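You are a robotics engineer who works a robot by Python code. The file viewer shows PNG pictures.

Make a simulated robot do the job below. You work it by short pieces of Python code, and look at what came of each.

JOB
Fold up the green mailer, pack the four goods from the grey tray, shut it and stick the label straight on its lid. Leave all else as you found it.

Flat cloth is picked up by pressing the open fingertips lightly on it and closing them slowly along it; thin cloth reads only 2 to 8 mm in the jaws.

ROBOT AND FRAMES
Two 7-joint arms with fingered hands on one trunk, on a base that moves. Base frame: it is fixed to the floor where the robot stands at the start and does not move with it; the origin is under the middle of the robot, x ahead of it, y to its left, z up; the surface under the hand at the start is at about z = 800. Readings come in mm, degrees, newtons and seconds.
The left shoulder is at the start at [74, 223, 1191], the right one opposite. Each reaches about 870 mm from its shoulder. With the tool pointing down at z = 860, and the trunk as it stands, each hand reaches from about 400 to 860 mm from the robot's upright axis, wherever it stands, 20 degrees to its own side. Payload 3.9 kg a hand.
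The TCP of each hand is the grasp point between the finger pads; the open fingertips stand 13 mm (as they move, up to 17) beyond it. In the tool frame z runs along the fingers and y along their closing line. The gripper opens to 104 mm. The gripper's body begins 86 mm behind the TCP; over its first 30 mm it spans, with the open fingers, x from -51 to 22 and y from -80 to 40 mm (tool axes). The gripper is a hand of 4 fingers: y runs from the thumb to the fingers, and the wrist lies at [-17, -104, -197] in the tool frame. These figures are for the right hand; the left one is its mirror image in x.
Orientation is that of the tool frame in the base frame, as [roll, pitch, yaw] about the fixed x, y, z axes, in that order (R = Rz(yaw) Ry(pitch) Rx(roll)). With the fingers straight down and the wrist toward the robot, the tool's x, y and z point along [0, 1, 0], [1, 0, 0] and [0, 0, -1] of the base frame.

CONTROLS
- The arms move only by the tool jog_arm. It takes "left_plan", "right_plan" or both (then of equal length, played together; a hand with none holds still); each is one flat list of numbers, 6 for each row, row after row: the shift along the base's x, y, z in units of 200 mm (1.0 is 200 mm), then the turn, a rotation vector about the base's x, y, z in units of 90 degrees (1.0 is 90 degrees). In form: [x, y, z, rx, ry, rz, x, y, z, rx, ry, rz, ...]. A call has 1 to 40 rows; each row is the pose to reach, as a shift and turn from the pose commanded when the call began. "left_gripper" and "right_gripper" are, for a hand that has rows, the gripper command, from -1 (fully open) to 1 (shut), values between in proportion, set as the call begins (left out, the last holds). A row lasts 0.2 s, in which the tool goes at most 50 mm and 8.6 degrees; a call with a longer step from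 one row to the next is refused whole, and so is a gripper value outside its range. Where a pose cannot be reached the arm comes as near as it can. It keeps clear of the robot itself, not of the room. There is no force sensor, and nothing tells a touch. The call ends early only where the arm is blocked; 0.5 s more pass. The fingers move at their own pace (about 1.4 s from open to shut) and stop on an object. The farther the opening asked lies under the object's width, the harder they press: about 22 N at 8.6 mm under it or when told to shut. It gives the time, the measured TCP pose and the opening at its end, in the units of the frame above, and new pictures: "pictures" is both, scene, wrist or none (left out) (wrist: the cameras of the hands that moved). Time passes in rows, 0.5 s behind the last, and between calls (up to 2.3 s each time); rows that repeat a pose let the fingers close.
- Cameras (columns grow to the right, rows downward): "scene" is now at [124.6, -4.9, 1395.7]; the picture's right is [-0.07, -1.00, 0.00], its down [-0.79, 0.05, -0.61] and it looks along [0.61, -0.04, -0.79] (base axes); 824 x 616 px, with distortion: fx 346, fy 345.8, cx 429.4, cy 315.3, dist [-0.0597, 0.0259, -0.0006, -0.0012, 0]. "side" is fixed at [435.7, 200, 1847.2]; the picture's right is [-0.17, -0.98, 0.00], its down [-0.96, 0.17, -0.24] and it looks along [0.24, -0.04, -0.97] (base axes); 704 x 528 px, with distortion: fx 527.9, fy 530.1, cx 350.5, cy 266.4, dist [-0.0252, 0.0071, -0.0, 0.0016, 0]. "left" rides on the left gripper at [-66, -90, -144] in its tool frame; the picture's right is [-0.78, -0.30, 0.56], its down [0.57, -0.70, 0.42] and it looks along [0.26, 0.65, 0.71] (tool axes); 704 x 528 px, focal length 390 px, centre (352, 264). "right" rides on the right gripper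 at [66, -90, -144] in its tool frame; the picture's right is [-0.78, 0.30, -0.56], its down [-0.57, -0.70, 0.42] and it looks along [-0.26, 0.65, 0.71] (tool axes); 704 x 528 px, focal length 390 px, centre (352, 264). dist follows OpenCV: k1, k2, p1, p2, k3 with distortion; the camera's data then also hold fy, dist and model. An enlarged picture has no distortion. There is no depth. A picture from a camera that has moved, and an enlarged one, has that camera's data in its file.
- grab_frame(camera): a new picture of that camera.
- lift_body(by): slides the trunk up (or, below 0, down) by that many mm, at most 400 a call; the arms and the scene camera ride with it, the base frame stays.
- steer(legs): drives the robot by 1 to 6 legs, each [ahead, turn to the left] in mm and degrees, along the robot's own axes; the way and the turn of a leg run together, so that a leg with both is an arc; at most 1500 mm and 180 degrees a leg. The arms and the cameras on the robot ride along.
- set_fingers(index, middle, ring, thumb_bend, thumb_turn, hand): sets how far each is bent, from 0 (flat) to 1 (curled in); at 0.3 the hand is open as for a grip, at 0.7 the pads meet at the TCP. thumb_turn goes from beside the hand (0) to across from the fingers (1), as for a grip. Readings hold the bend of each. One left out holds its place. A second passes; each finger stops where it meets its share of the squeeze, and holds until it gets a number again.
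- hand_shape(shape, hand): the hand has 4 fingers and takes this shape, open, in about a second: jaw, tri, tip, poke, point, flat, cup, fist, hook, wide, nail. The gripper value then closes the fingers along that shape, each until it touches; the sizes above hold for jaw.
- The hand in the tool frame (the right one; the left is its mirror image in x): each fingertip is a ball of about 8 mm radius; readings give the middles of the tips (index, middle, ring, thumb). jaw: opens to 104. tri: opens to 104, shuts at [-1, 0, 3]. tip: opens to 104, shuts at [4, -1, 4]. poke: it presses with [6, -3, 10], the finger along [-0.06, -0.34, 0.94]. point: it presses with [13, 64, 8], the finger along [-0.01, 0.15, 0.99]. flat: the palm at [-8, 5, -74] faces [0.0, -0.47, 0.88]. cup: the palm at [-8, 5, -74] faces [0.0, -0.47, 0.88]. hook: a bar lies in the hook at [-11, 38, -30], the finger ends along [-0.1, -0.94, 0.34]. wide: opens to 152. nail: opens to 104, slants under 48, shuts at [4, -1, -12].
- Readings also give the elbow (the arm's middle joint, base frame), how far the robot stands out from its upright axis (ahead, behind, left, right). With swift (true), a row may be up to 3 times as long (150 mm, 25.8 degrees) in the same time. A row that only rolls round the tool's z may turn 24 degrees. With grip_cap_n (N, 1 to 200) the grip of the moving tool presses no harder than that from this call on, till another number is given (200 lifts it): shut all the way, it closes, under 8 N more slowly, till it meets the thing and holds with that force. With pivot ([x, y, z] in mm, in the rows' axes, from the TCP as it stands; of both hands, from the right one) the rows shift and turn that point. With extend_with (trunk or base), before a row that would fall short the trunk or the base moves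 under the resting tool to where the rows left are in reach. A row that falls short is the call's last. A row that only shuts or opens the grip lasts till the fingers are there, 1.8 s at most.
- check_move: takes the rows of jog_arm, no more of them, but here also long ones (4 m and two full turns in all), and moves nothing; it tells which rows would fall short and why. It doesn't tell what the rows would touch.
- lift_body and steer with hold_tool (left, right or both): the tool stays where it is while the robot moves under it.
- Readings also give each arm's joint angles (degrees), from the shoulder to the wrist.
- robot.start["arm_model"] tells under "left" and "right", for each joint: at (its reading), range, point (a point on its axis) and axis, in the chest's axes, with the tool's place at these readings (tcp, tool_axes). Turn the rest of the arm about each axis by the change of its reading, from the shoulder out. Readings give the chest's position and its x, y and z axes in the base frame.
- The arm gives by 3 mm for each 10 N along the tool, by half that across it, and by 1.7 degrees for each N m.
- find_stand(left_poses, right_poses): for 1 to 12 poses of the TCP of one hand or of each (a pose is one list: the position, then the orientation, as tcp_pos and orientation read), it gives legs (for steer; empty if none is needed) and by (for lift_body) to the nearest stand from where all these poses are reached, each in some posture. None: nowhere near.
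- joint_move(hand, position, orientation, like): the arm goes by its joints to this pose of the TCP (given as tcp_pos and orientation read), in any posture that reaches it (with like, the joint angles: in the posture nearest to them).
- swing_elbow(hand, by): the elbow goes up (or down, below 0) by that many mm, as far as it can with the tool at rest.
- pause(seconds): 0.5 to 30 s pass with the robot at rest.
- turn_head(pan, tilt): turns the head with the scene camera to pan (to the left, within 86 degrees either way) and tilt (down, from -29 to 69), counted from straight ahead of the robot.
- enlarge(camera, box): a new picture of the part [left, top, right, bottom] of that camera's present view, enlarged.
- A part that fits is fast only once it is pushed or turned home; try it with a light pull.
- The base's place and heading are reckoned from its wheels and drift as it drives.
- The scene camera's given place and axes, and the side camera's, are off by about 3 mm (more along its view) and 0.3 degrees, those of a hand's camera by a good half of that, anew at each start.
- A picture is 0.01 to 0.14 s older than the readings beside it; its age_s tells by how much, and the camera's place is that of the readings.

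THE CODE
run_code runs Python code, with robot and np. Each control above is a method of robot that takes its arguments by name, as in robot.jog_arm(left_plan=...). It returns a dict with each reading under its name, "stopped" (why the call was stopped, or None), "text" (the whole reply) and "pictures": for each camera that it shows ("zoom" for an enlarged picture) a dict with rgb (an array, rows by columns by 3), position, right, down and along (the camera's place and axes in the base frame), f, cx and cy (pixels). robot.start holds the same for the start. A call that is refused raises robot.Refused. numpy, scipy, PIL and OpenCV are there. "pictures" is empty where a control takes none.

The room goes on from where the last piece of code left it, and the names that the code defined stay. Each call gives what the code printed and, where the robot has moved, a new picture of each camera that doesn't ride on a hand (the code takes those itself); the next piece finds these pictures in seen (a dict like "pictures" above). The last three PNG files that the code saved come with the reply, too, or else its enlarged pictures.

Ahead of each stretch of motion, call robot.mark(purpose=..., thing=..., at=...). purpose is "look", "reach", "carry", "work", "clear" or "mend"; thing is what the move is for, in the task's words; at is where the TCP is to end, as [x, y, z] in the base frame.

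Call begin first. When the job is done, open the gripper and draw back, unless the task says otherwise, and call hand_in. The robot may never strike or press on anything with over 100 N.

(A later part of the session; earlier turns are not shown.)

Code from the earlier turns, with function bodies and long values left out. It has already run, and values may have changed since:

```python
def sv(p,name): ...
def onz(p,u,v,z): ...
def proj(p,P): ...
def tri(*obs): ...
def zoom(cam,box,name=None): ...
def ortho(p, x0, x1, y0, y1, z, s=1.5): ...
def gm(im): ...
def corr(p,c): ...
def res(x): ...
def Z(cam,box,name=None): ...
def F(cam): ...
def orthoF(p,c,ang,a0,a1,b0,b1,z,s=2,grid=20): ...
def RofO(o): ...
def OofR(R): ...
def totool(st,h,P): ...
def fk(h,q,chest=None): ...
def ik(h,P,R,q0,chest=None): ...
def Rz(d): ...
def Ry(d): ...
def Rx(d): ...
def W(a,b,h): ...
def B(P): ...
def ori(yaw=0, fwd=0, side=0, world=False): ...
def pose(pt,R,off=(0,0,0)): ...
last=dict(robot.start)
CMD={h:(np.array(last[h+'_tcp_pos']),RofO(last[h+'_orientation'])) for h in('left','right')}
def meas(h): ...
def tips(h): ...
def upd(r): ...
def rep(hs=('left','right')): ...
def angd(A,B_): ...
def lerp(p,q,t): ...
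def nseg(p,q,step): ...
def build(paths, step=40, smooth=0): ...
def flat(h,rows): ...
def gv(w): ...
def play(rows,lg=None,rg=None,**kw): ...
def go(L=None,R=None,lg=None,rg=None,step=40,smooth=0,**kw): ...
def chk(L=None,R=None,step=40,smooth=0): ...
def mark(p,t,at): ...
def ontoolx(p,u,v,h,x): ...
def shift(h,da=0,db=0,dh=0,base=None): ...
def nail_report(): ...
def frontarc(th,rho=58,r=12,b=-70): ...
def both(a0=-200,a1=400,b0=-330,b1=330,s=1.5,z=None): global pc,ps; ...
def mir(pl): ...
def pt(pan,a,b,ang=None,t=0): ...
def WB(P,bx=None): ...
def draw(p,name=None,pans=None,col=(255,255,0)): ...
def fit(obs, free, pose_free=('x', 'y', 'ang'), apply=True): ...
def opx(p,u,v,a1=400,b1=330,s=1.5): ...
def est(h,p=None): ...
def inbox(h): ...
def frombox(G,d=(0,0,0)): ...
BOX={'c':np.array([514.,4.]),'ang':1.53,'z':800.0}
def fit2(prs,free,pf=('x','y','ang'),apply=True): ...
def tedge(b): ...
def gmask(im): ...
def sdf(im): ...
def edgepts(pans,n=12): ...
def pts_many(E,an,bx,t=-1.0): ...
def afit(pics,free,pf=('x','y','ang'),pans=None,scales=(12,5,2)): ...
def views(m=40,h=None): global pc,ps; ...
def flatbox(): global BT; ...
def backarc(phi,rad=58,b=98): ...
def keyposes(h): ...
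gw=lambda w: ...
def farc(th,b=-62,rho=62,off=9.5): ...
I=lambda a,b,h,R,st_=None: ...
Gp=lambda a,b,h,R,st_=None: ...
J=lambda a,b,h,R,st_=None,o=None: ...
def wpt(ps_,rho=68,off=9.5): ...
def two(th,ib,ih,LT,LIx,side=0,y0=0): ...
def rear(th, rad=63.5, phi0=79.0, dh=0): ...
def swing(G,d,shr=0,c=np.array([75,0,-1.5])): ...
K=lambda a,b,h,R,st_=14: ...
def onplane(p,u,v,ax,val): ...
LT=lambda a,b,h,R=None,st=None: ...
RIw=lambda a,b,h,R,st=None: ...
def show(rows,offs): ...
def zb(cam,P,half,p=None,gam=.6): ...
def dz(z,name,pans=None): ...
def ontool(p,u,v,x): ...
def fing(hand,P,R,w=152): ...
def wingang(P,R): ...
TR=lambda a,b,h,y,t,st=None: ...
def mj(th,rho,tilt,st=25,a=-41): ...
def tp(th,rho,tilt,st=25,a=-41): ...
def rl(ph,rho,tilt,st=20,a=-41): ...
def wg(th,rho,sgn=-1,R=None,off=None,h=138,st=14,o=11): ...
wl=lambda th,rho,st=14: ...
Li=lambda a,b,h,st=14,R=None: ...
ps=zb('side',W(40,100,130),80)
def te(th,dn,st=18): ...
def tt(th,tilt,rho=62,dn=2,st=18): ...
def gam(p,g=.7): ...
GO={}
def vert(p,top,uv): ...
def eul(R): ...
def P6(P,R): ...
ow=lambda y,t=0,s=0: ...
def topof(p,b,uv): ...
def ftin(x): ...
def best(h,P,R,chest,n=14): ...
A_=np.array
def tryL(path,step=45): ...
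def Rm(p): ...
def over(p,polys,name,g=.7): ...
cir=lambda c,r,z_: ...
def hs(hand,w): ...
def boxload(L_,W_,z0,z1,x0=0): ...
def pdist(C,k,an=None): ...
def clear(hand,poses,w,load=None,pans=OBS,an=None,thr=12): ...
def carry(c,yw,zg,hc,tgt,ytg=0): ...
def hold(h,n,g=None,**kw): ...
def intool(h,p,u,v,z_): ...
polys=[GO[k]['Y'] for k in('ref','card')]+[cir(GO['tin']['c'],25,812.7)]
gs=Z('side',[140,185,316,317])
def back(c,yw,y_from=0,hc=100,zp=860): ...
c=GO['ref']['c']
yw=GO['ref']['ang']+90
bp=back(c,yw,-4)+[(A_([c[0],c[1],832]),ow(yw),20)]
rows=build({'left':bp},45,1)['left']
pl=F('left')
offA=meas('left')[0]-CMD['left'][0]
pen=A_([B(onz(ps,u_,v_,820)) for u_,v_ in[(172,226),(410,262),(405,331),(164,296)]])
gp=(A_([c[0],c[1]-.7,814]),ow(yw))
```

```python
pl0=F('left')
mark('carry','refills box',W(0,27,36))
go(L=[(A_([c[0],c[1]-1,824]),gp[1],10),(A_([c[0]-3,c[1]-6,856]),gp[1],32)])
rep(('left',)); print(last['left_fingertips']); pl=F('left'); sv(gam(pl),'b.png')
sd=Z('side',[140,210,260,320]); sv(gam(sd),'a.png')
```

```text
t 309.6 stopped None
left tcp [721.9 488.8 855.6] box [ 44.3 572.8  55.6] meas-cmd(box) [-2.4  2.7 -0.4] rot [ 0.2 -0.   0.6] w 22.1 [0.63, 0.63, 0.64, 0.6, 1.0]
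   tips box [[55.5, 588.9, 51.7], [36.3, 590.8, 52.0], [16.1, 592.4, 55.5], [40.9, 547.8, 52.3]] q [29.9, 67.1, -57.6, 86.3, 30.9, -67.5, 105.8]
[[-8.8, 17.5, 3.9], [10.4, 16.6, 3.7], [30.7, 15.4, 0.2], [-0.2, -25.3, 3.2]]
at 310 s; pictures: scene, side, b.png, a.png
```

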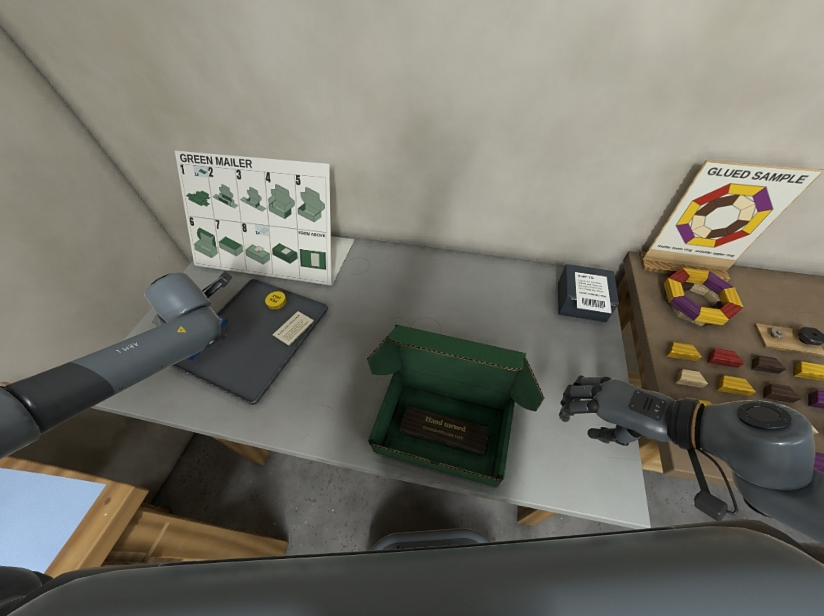

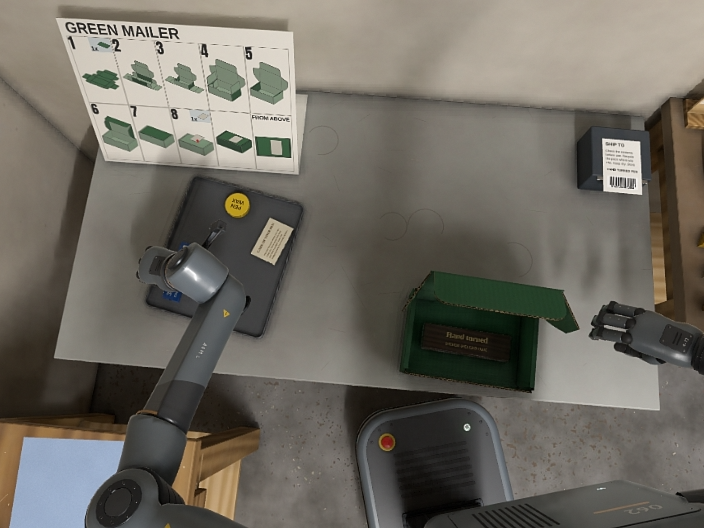

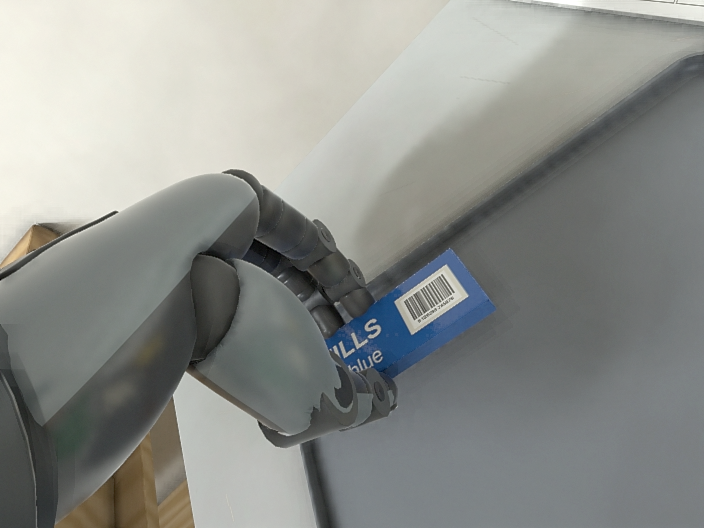

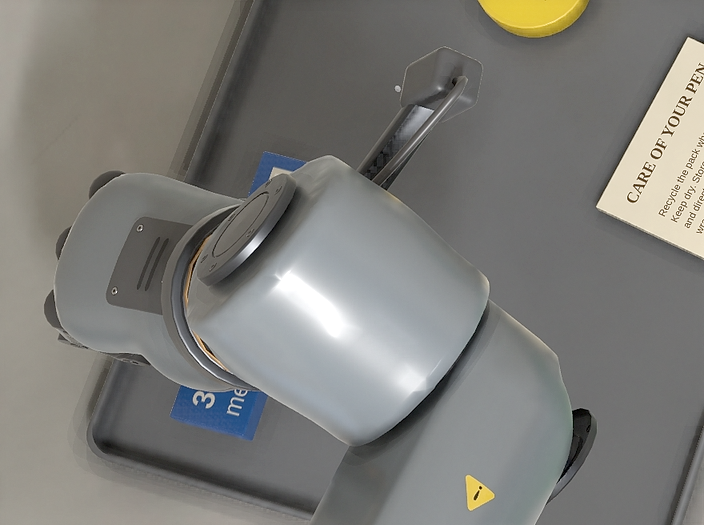

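```python
for z_ in(-3,0,3): 
    q=[intool('left',pl,*uv,z_) for uv in[(449,249),(490,298),(328,339),(383,372)]]; print(z_,[x[:2].tolist() for x in q],np.linalg.norm(q[0]-q[1]).round(1))
def carry(c,yw,hc,tgt,ytg=0):
    y0=yw-BOX['ang']; f=lambda t:y0-(y0-ytg)*t
    return [(A_([c[0]-35,c[1]-55,800+hc-15]),ow(yw-(y0-ytg)*.06)),TR(-20,330,hc,f(.3),0),TR(-50,230,hc+2,f(.5),0),TR(-56,140,hc+2,f(.68),0),TR(-44,max(tgt[1]+45,66),hc,f(.86),0),TR(tgt[0]-10,tgt[1]+9,hc-3,ytg+1,0),TR(tgt[0],tgt[1],hc-20,ytg,0)]
pp=carry(c,yw,106,(2,25),-3.5)+[TR(2,25,52,-3.5,0)]
rows=build({'left':pp},48,1)['left']; clear('left',rows,30,boxload(116,40,2,15)); tryL(pp)
```

```text
-3 [[-58.3, 12.2], [-60.7, -17.5], [11.4, 9.1], [-8.6, -19.9]] 29.8
0 [[-58.1, 14.3], [-60.6, -16.0], [13.1, 11.2], [-7.3, -18.5]] 30.4
3 [[-57.9, 16.5], [-60.5, -14.5], [14.7, 13.3], [-6.1, -17.0]] 31.1
19 every row is in reach
at 310 s; pictures: scene, side
```

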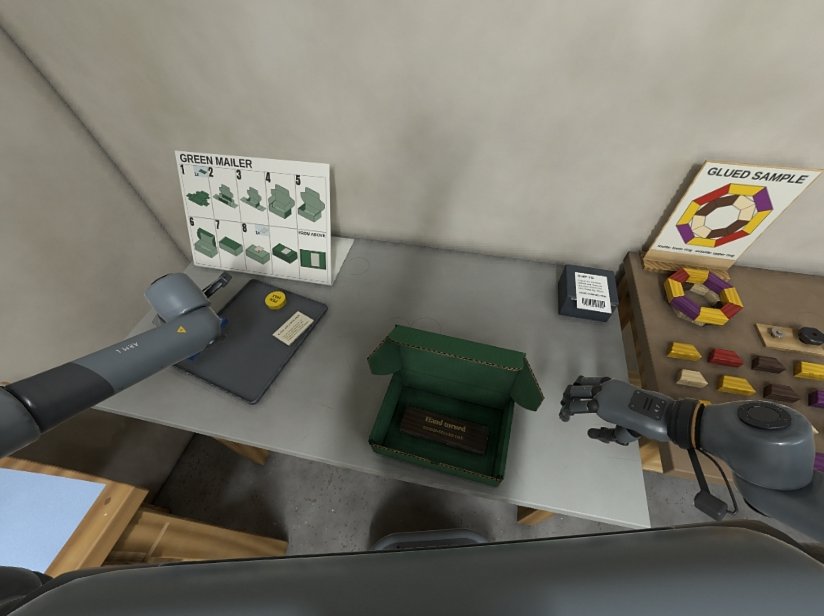

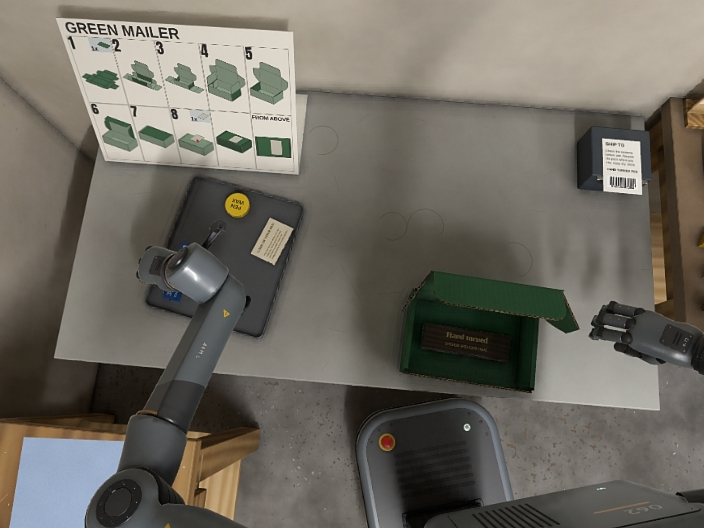

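```python
pp=carry(c,yw,106,(0,27),-3)+[TR(0,27,46,-3,0)]
mark('carry','refills box',W(0,27,36))
go(L=pp,step=48,smooth=1)
rep(('left',)); pl=F('left'); sv(gam(pl),'a.png')
views(70); draw({**ps,'rgb':gam(ps)},'b.png',['base','back','front','lid'])
```

```text
t 313.5 stopped None
left tcp [506.2 -11.4 847.8] box [ 0.8 29.8 47.8] meas-cmd(box) [0.8 2.8 1.8] rot [-0.1 -0.3  0.5] w 21.2 [0.63, 0.63, 0.64, 0.6, 1.0]
   tips box [[17.9, 20.3, 44.0], [17.8, 39.5, 44.2], [17.5, 59.9, 47.7], [-24.5, 30.7, 44.5]] q [28.8, 41.9, -86.5, 123.5, -6.7, -71.8, 79.2]
at 313 s; pictures: scene, side, a.png, b.png
```

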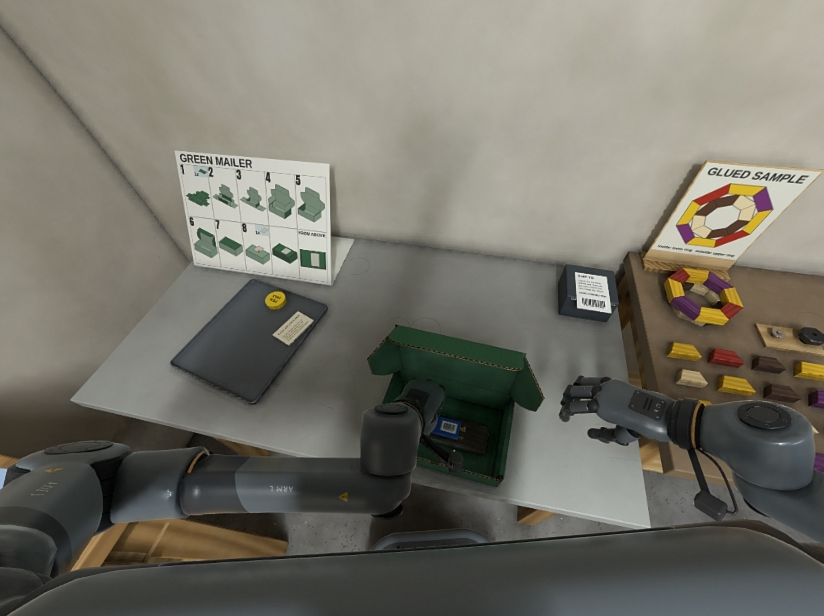

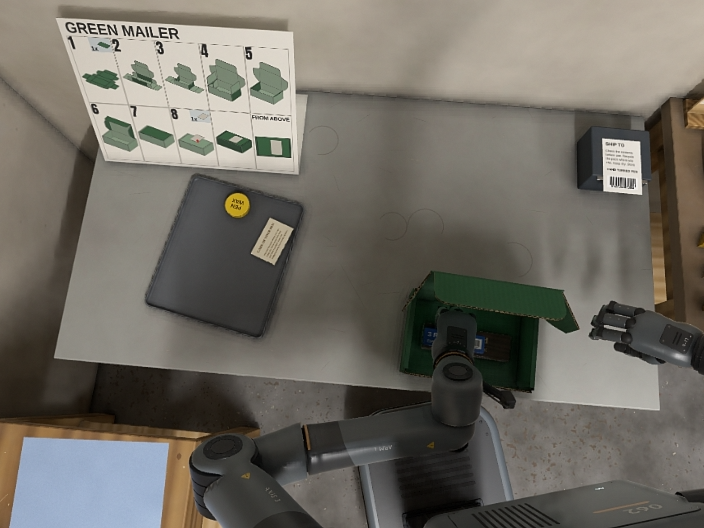

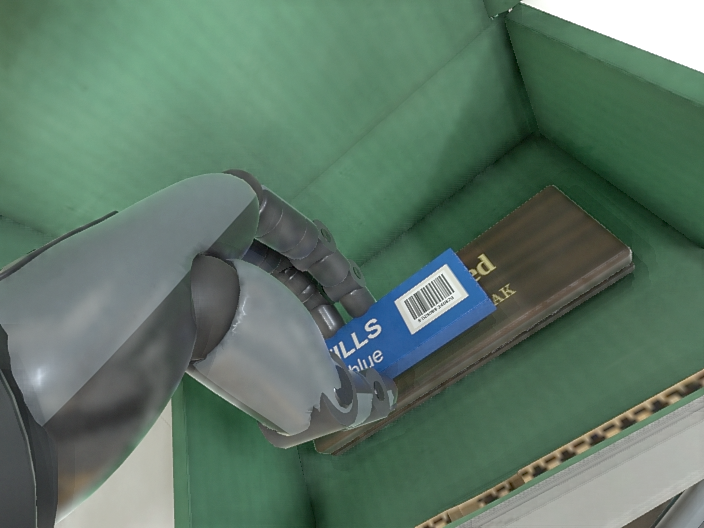

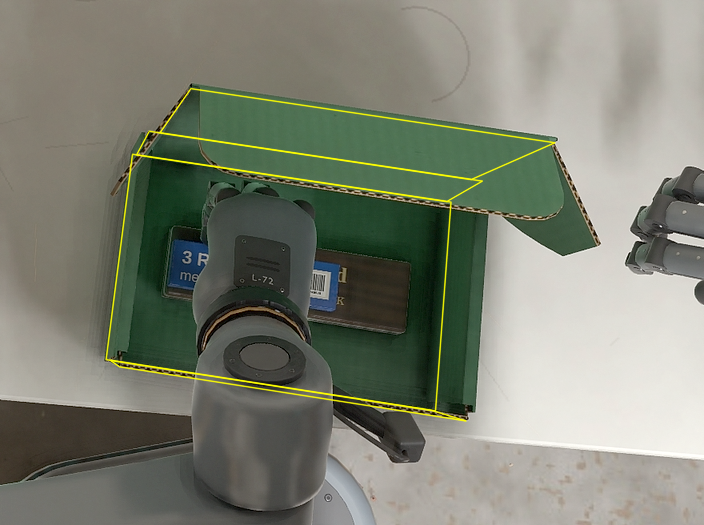

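```python
go(L=[TR(0,27,35.5,-3,0,5.5)])
rep(('left',))
mark('clear','refills box',CMD['left'][0])
hold('left',3,gw(52))
sv(gam(F('left')),'a.png')
s0=F('side'); c0=F('scene')
print('card bottom',onz(s0,298,174,797),onz(s0,106,162,797),'top',tri((s0,294,32),(c0,330,163)),tri((s0,55,18),(c0,175,150)))
print('rim far',onz(gs,400,0,808),onz(gs,640,68,808),GO['tin']['c'])
```

```text
t 314.4 stopped None
left tcp [503.4 -11.1 837. ] box [-2.  29.2 37. ] meas-cmd(box) [-2.   2.2  1.5] rot [-0.1 -0.2  0.6] w 21.2 [0.63, 0.63, 0.64, 0.6, 1.0]
   tips box [[15.2, 19.7, 33.2], [15.1, 38.9, 33.4], [14.7, 59.3, 36.9], [-27.2, 30.1, 33.7]] q [28.0, 41.4, -87.1, 121.7, -7.9, -70.6, 79.7]
t 316.1 w 52.1 [0.5, 0.5, 0.5, 0.5, 1.0] [[-9.5, 33.9, 3.2], [11.6, 33.8, 3.7], [31.8, 33.6, 0.9], [-0.8, -35.1, 3.1]]
card bottom [906.50149115 229.19971937 797.        ] [1008.17811333  636.61721615  797.        ] top (array([1046.7,  187.8, 1066.4]), [1.8, 1.8]) (array([1156.4,  597.7, 1062.6]), [3.3, 3.3])
rim far [899.15632164 354.01842639 808.        ] [838.99787777 234.20019414 808.        ] [855.6 365.5 812.7]
at 316 s; pictures: scene, side, a.png
```

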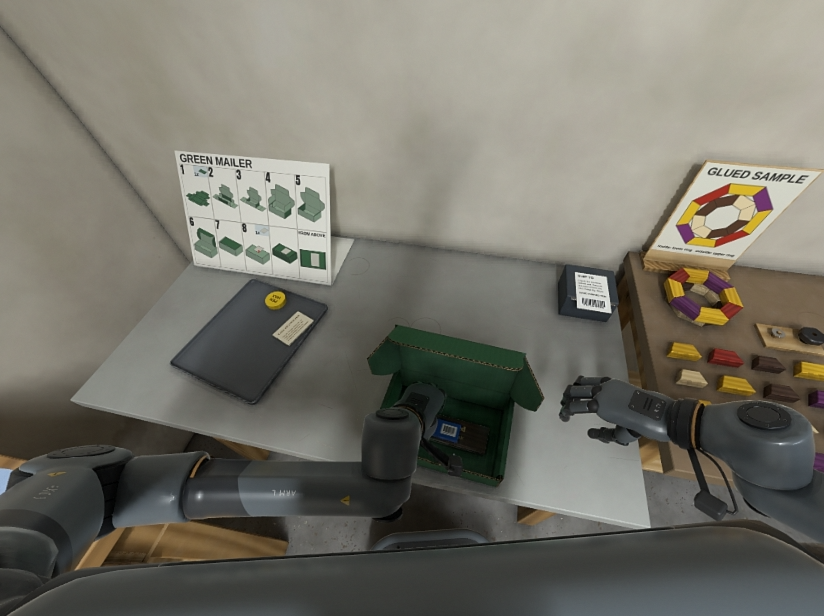

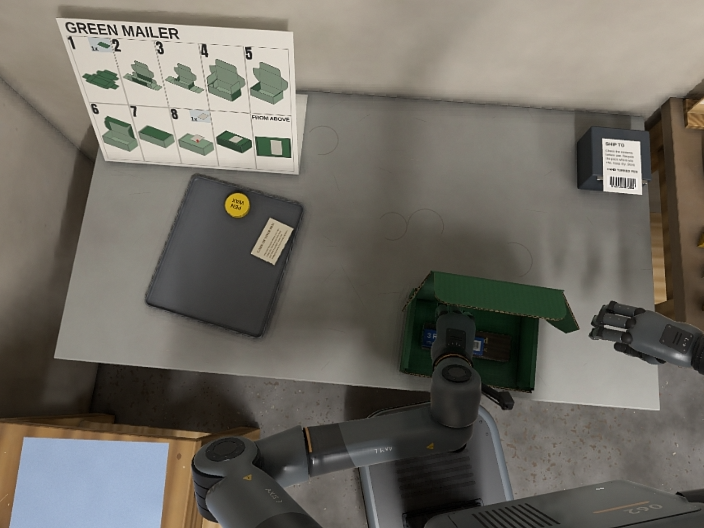

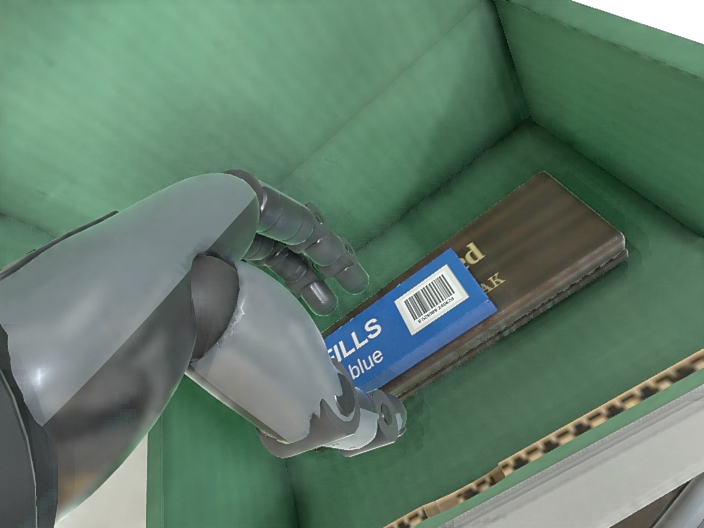

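```python
def back(c,yw,b0,y_from=0,hc=102,zp=860):
    y0=yw-BOX['ang']; f=lambda t:y_from+(y0-y_from)*t
    return [TR(-1,b0,62,y_from,0,28),TR(-12,b0+8,hc-4,f(.02),0),TR(-48,max(b0+50,66),hc+2,f(.16),0),TR(-58,150,hc+2,f(.38),0),TR(-30,250,hc,f(.62),0),(A_([c[0]-60,c[1]-40,zp+22]),ow(yw-(y0-y_from)*.1)),(A_([c[0],c[1],zp-10]),ow(yw))]
c=GO['tin']['c']; yw=55
bp=back(c,yw,27,-3)+[(A_([c[0],c[1],833]),ow(yw),20)]
rows=build({'left':bp},48,1)['left']; clear('left',rows,68); tryL(bp+[(A_([c[0],c[1],814]),ow(yw))])
```

```text
0 [-4. 29. 64.] middle-lid:9
4 [-51. 101. 104.] middle-wL:10
5 [-55. 126. 104.] index-wL:9
21 every row is in reach
at 316 s; pictures: scene, side
```

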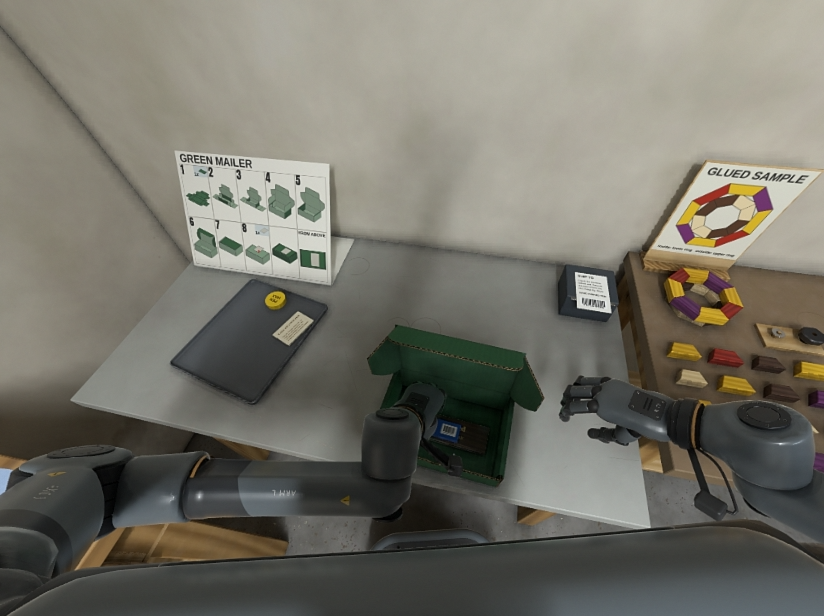

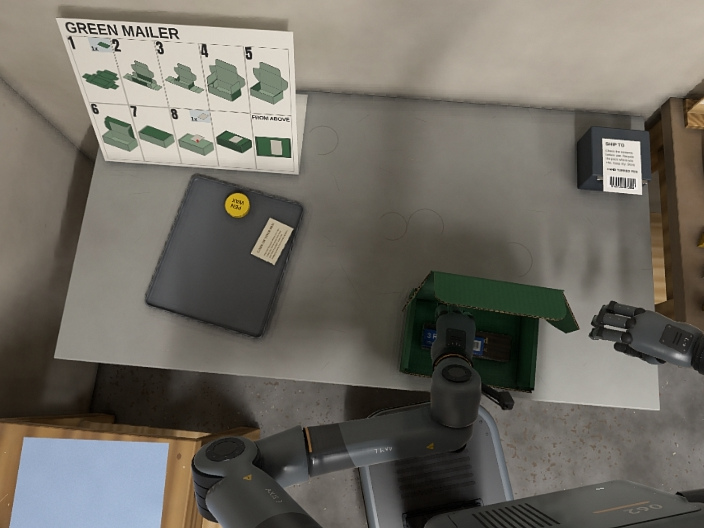

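```python
mark('reach','wax tin',[c[0],c[1],814])
go(L=bp,lg=gw(67),step=48,smooth=1)
rep(('left',)); pl=F('left'); offA=meas('left')[0]-CMD['left'][0]; print(offA); over(pl,[GO[k]['Y']+offA for k in('card',)]+[cir(GO['tin']['c']+offA,25,812.7)],'a.png')
views(70); draw({**ps,'rgb':gam(ps)},'b.png',['base','back','front','lid'])
```

```text
t 320.5 stopped None
left tcp [854.9 368.5 833.7] box [208.9 501.7  33.7] meas-cmd(box) [-1.6  2.6  0.7] rot [0.1 0.1 0.8] w 67.3 [0.44, 0.44, 0.44, 0.44, 0.99]
   tips box [[230.2, 537.8, 29.3], [208.6, 544.0, 29.5], [187.8, 550.0, 34.1], [197.2, 460.7, 30.0]] q [48.0, 34.9, -59.8, 48.9, 26.8, -64.1, 93.3]
[-0.7  3.   0.7]
at 321 s; pictures: scene, side, a.png, b.png
```

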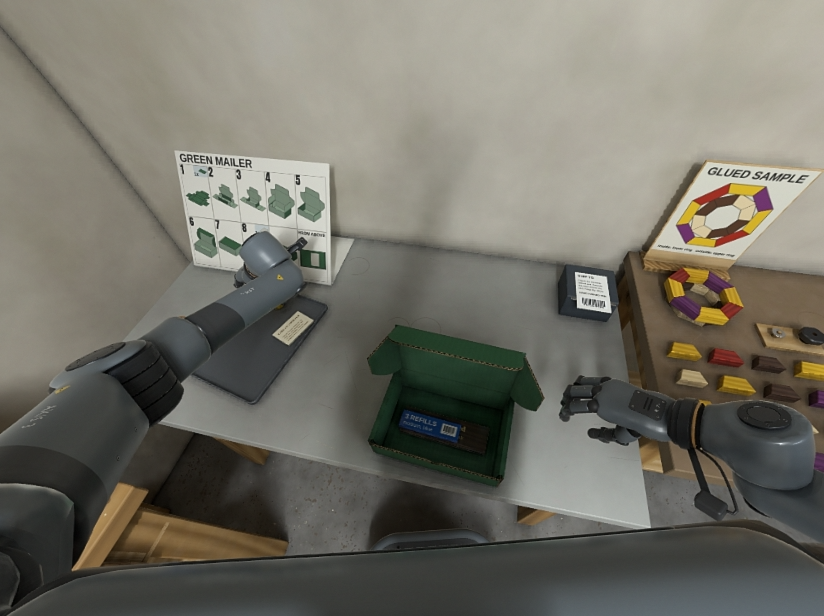

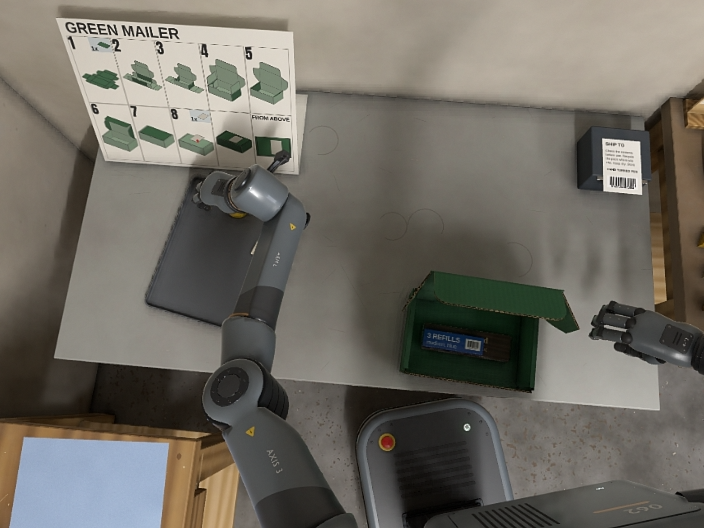

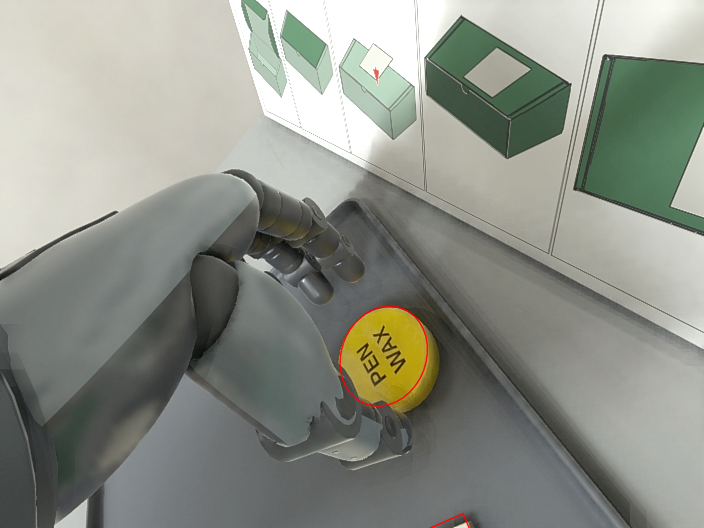

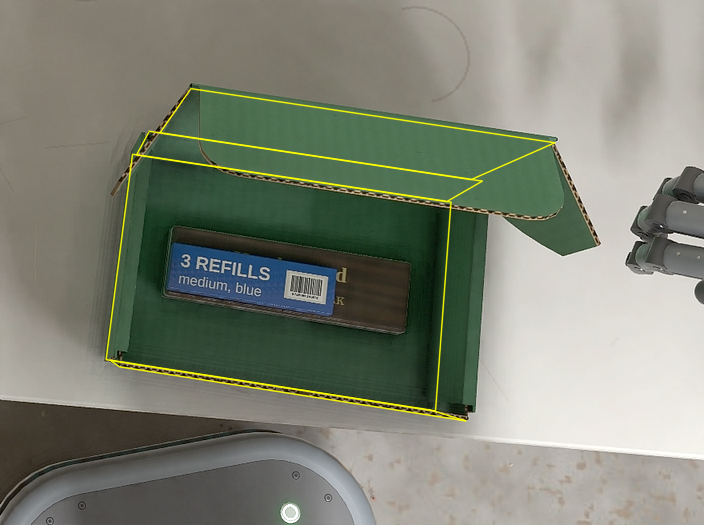

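```python
refs=A_([B(onz(ps,u_,v_,833)) for u_,v_ in[(172,243),(336,268),(332,314),(167,289)]]); print('refills in box',refs.mean(0).round(1),refs.round(0).tolist())
gp=(A_([c[0],c[1]-.5,813.5]),ow(yw))
go(L=[(*gp,10)])
rep(('left',))
hold('left',7,gw(35))
sv(gam(F('left')),'a.png')
```

```text
refills in box [-6.8 26.3 33. ] [[9.0, 84.0, 33.0], [9.0, -31.0, 33.0], [-23.0, -31.0, 33.0], [-23.0, 84.0, 33.0]]
t 321.3 stopped None
left tcp [855.8 367.4 816.4] box [210.1 500.9  16.4] meas-cmd(box) [-0.6  2.3  2.9] rot [ 0.4 -0.1  0.8] w 66.8 [0.44, 0.45, 0.44, 0.44, 1.0]
   tips box [[231.4, 537.1, 12.3], [209.8, 543.2, 12.5], [189.0, 549.3, 17.0], [198.4, 460.0, 12.4]] q [48.7, 31.3, -61.1, 42.0, 26.6, -60.3, 93.3]
t 323.2 w 38.6 [0.55, 0.56, 0.61, 0.57, 1.0] [[-8.9, 26.7, 3.7], [10.5, 27.0, 3.4], [30.9, 19.9, 0.1], [0.8, -32.2, 2.9]]
at 323 s; pictures: scene, side, a.png
```

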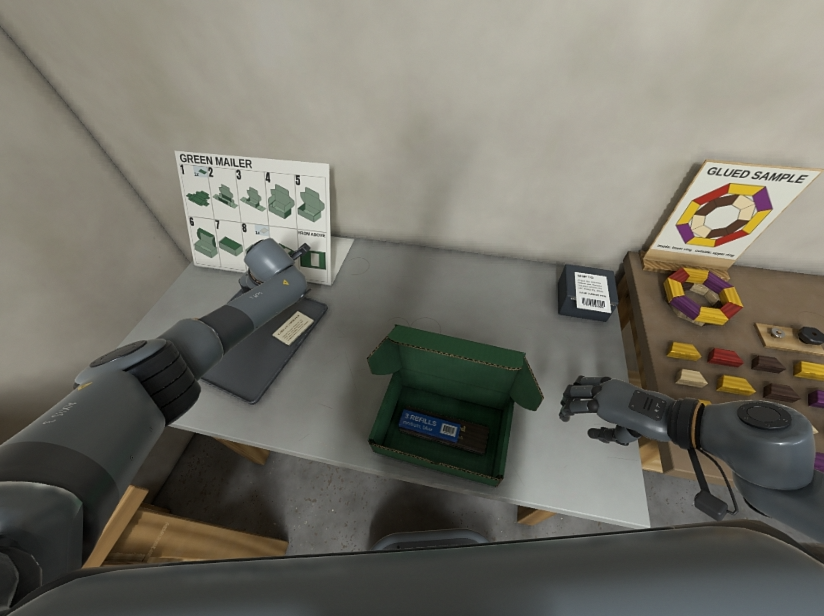

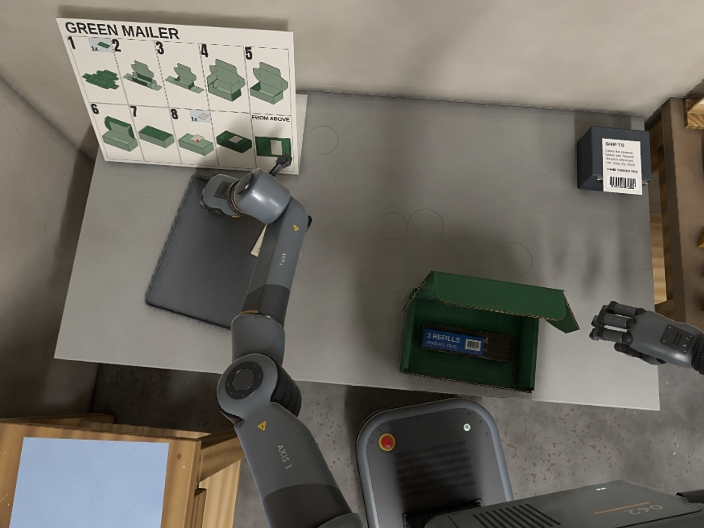

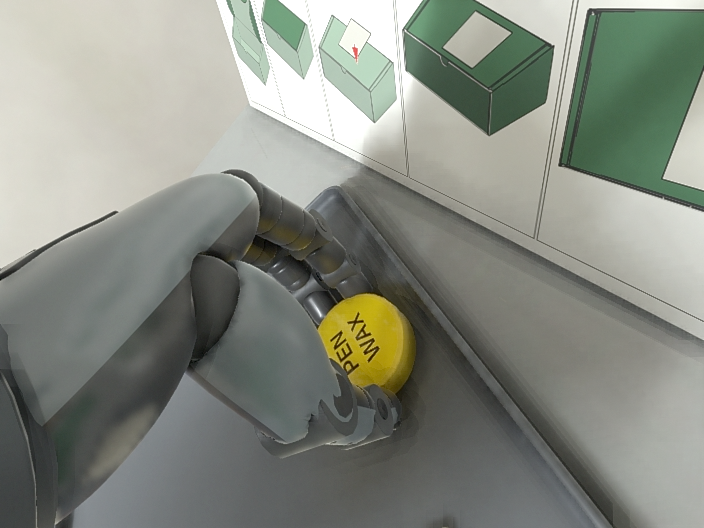

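```python
mark('carry','wax tin',W(2,-61,36))
go(L=[(A_([c[0],c[1]-.5,823]),gp[1],10),(A_([c[0]-8,c[1]-5,856]),gp[1],35)])
rep(('left',)); print(last['left_fingertips']); pl=F('left'); sv(gam(pl),'a.png')
pp=[(A_([c[0]-90,c[1]-50,893]),ow(yw-6)),TR(10,330,104,52,0),TR(-50,230,106,38,0),TR(-56,135,106,24,0),TR(-36,40,104,9,0),TR(-8,-48,98,1,0),TR(2,-61,80,0,0),TR(2,-61,48,0,0)]
rows=build({'left':pp},48,1)['left']; clear('left',rows,46,boxload(50,50,1,15)); tryL(pp)
```

```text
t 324.3 stopped None
left tcp [849.2 364.9 855.8] box [204.6 496.4  55.8] meas-cmd(box) [ 0.1  4.7 -0.2] rot [0.2 0.1 0.9] w 39.2 [0.55, 0.56, 0.61, 0.56, 1.0]
   tips box [[219.6, 519.0, 51.8], [200.4, 524.6, 52.4], [180.1, 523.8, 55.8], [195.2, 465.3, 52.4]] q [47.4, 39.2, -59.6, 57.2, 27.5, -68.4, 94.6]
[[-8.5, 25.7, 4.0], [11.5, 26.0, 3.5], [30.9, 19.9, 0.1], [0.9, -32.5, 3.3]]
18 [  2. -61.  48.] middle-lid:11
21 every row is in reach
at 324 s; pictures: scene, side, a.png
```

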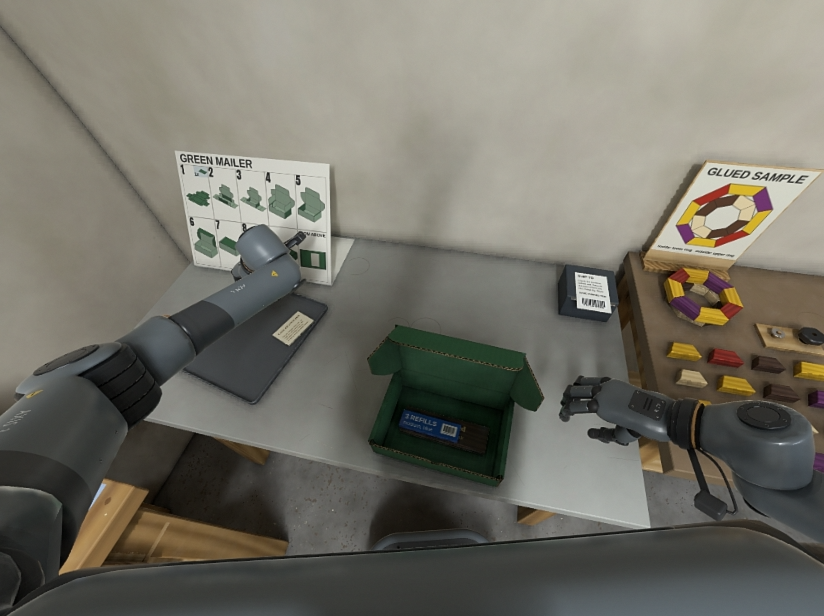

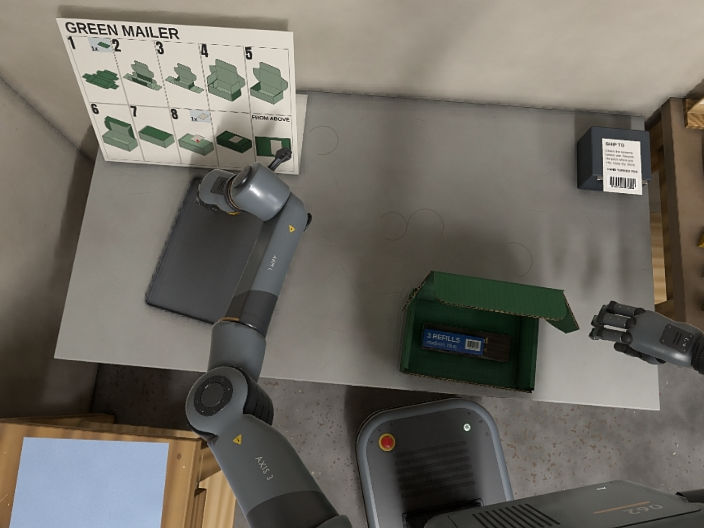

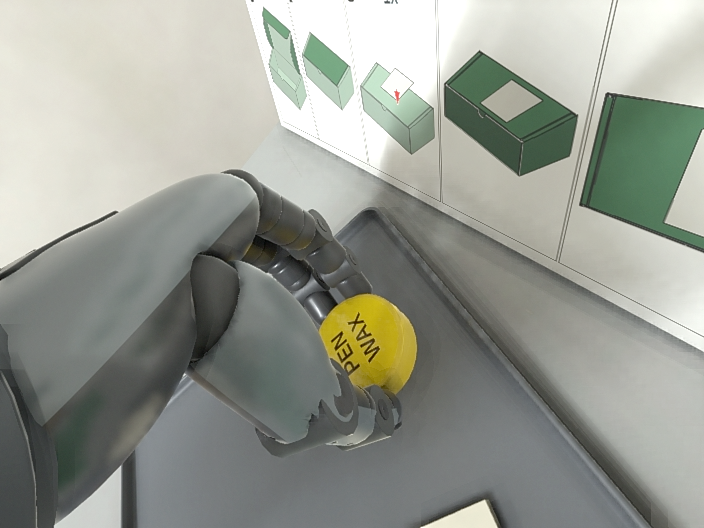

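```python
go(L=pp,step=48,smooth=1)
rep(('left',)); pl=F('left'); sv(gam(pl),'a.png')
views(70); draw({**ps,'rgb':gam(ps)},'b.png',['base','back','front','lid'])
print('pen right corners by hand cam: see picture')
```

```text
t 328.5 stopped None
left tcp [478.5 -98.2 845. ] box [  2.5 -61.3  45. ] meas-cmd(box) [ 0.5 -0.3 -3. ] rot [0.1 0.1 0.8] w 39.3 [0.56, 0.56, 0.61, 0.56, 1.0]
   tips box [[28.3, -69.4, 40.9], [28.3, -49.4, 41.5], [21.9, -30.1, 44.9], [-30.1, -60.8, 41.8]] q [29.8, 23.1, -89.6, 113.4, -8.0, -82.9, 83.3]
pen right corners by hand cam: see picture
at 328 s; pictures: scene, side, a.png, b.png
```

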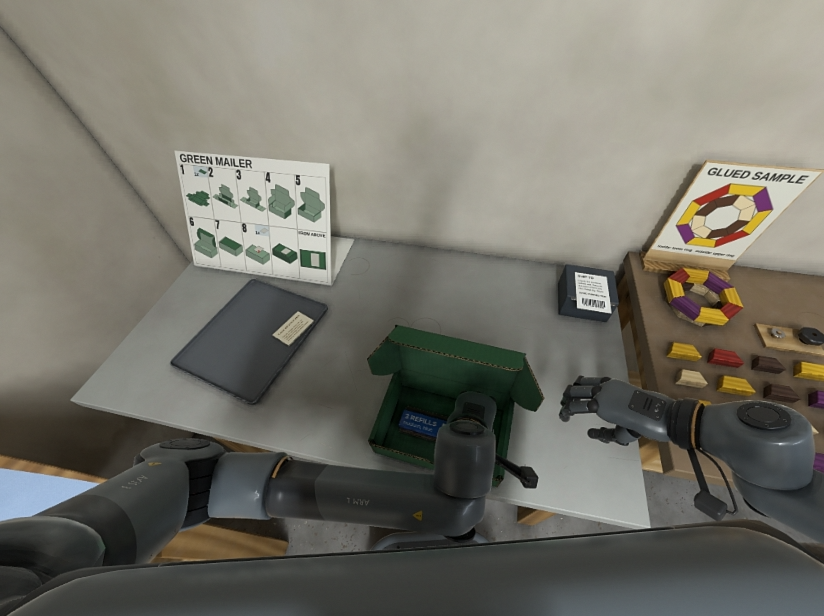

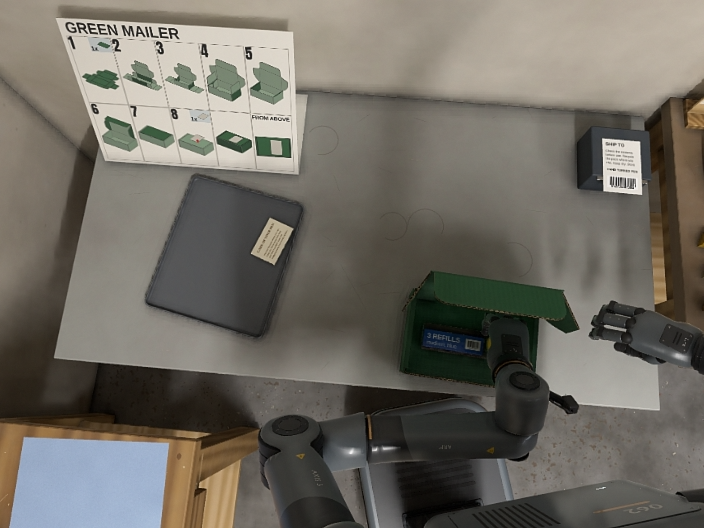

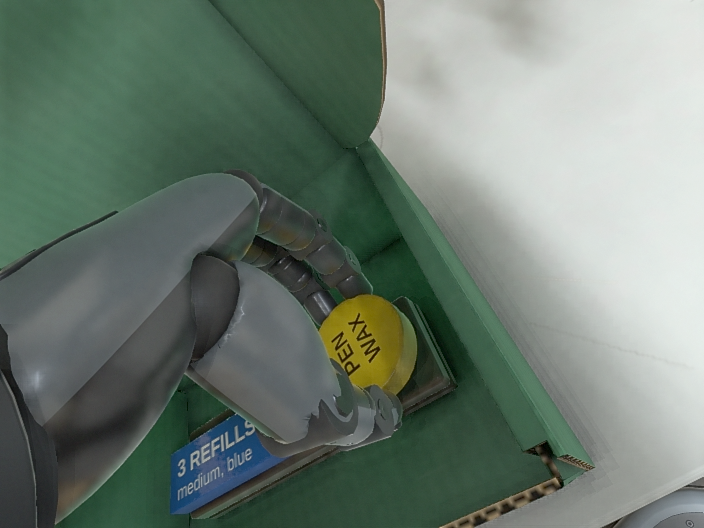

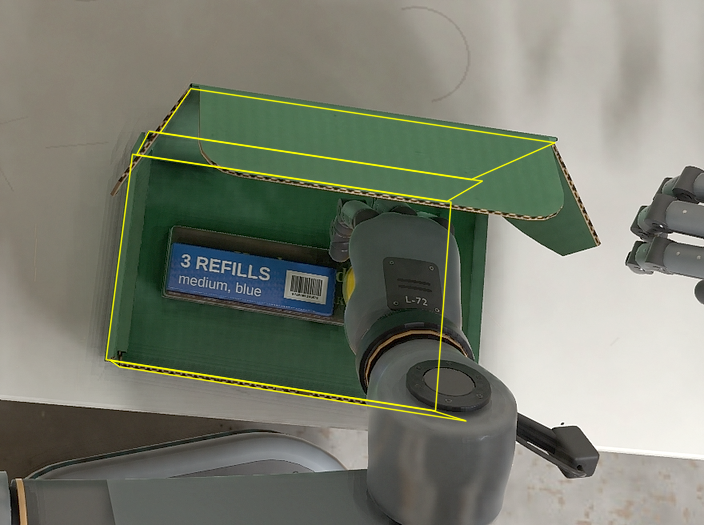

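```python
go(L=[TR(1.5,-60,37,0,0,6)])
rep(('left',))
mark('clear','wax tin',CMD['left'][0])
hold('left',3,gw(64))
sv(gam(F('left')),'a.png')
c=GO['card']['c']; yw=GO['card']['ang']; Rc=ow(yw,.6); print(c,yw,GO['card']['L'],GO['card']['W'])
bp1=[TR(0,-60,64,0,0,28),TR(-12,-48,98,0,0)]
bp2=[TR(-52,30,106,-3,0),TR(-72,130,106,-7,0),TR(-40,240,100,-11,0),(A_([c[0]-60,c[1]-30,875]),ow(yw+2)),(A_([c[0],c[1],848]),Rc),(A_([c[0],c[1],828]),Rc,20)]
rows=build({'left':bp1+bp2},48,1)['left']; clear('left',rows[:3],66); clear('left',rows[3:],102); tryL(bp1+bp2+[(A_([c[0],c[1],813]),Rc)])
```

```text
t 329.4 stopped None
left tcp [477.9 -94.9 836.1] box [  0.8 -58.3  36.1] meas-cmd(box) [-0.7  1.7 -0.9] rot [0.  0.  0.8] w 39.3 [0.56, 0.56, 0.61, 0.56, 1.0]
   tips box [[26.7, -66.4, 32.1], [26.7, -46.4, 32.6], [20.3, -27.1, 36.0], [-31.7, -57.9, 32.8]] q [29.2, 23.6, -90.0, 112.4, -8.9, -81.5, 83.8]
t 331.2 w 63.1 [0.46, 0.46, 0.46, 0.46, 0.99] [[-9.3, 39.2, 4.2], [10.4, 39.3, 3.4], [33.3, 39.2, 0.7], [0.3, -40.9, 3.3]]
[766.99476903 305.21173964 803.625     ] -35.20906125328991 85.64296530398364 55.099595821198655
0 [ -3. -57.  66.] middle-lid:9
2 [-65.  97. 106.] ring-wL:12
3 [-68. 131. 106.] middle-wL:8
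4 [-61. 167. 104.] index-wL:8
19 every row is in reach
at 331 s; pictures: scene, side, a.png
```

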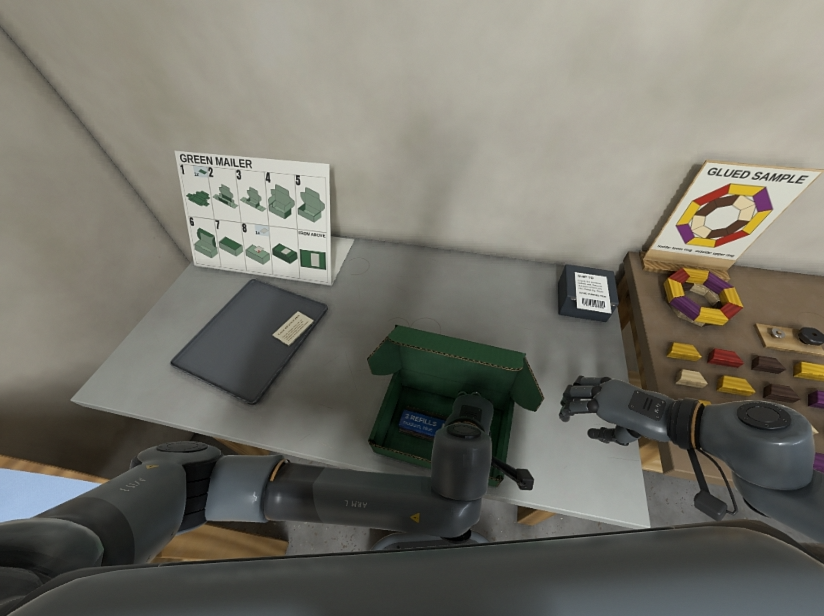

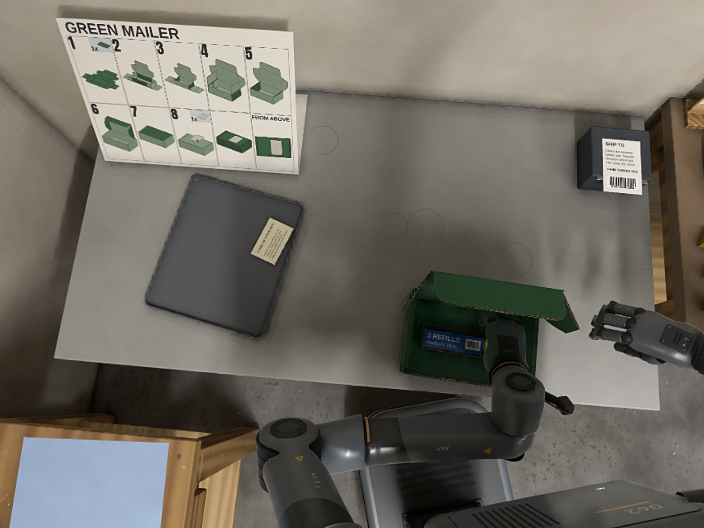

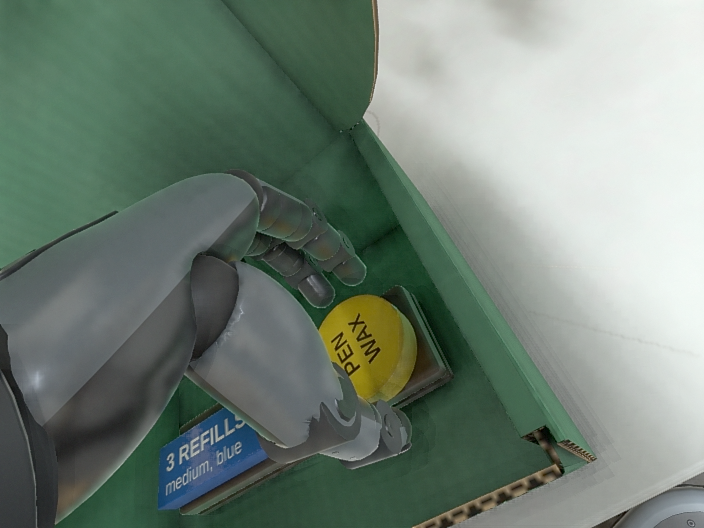

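```python
mark('reach','care card',[c[0],c[1],814])
go(L=bp1+[TR(-48,30,106,-3,0),TR(-62,130,106,-7,0),TR(-52,205,102,-10,0)],step=48,smooth=1)
go(L=bp2[3:],lg=gw(103),step=48,smooth=1)
rep(('left',)); print(last['left_fingertips']); pl=F('left'); offA=meas('left')[0]-CMD['left'][0]; print(offA); over(pl,[GO['card']['Y']+offA],'a.png')
views(70); draw({**ps,'rgb':gam(ps)},'b.png',['base','back','front','lid'])
```

```text
t 335.8 stopped None
left tcp [766.5 307.2 826.6] box [144.9 415.2  26.6] meas-cmd(box) [-1.1  1.7 -1.4] rot [ 0.1 -0.1  0.5] w 96.2 [0.3, 0.31, 0.3, 0.36, 0.98]
   tips box [[198.6, 388.0, 24.8], [205.3, 410.0, 23.0], [211.6, 432.3, 26.1], [86.9, 432.3, 25.2]] q [28.5, 54.7, -44.2, 81.3, 72.6, -37.9, -16.8]
[[-11.4, 59.1, 2.4], [11.6, 59.5, 4.2], [34.8, 59.4, 1.2], [0.5, -60.4, 0.8]]
[-0.49476903  1.98826036 -1.4       ]
at 337 s; pictures: scene, side, a.png, b.png
```

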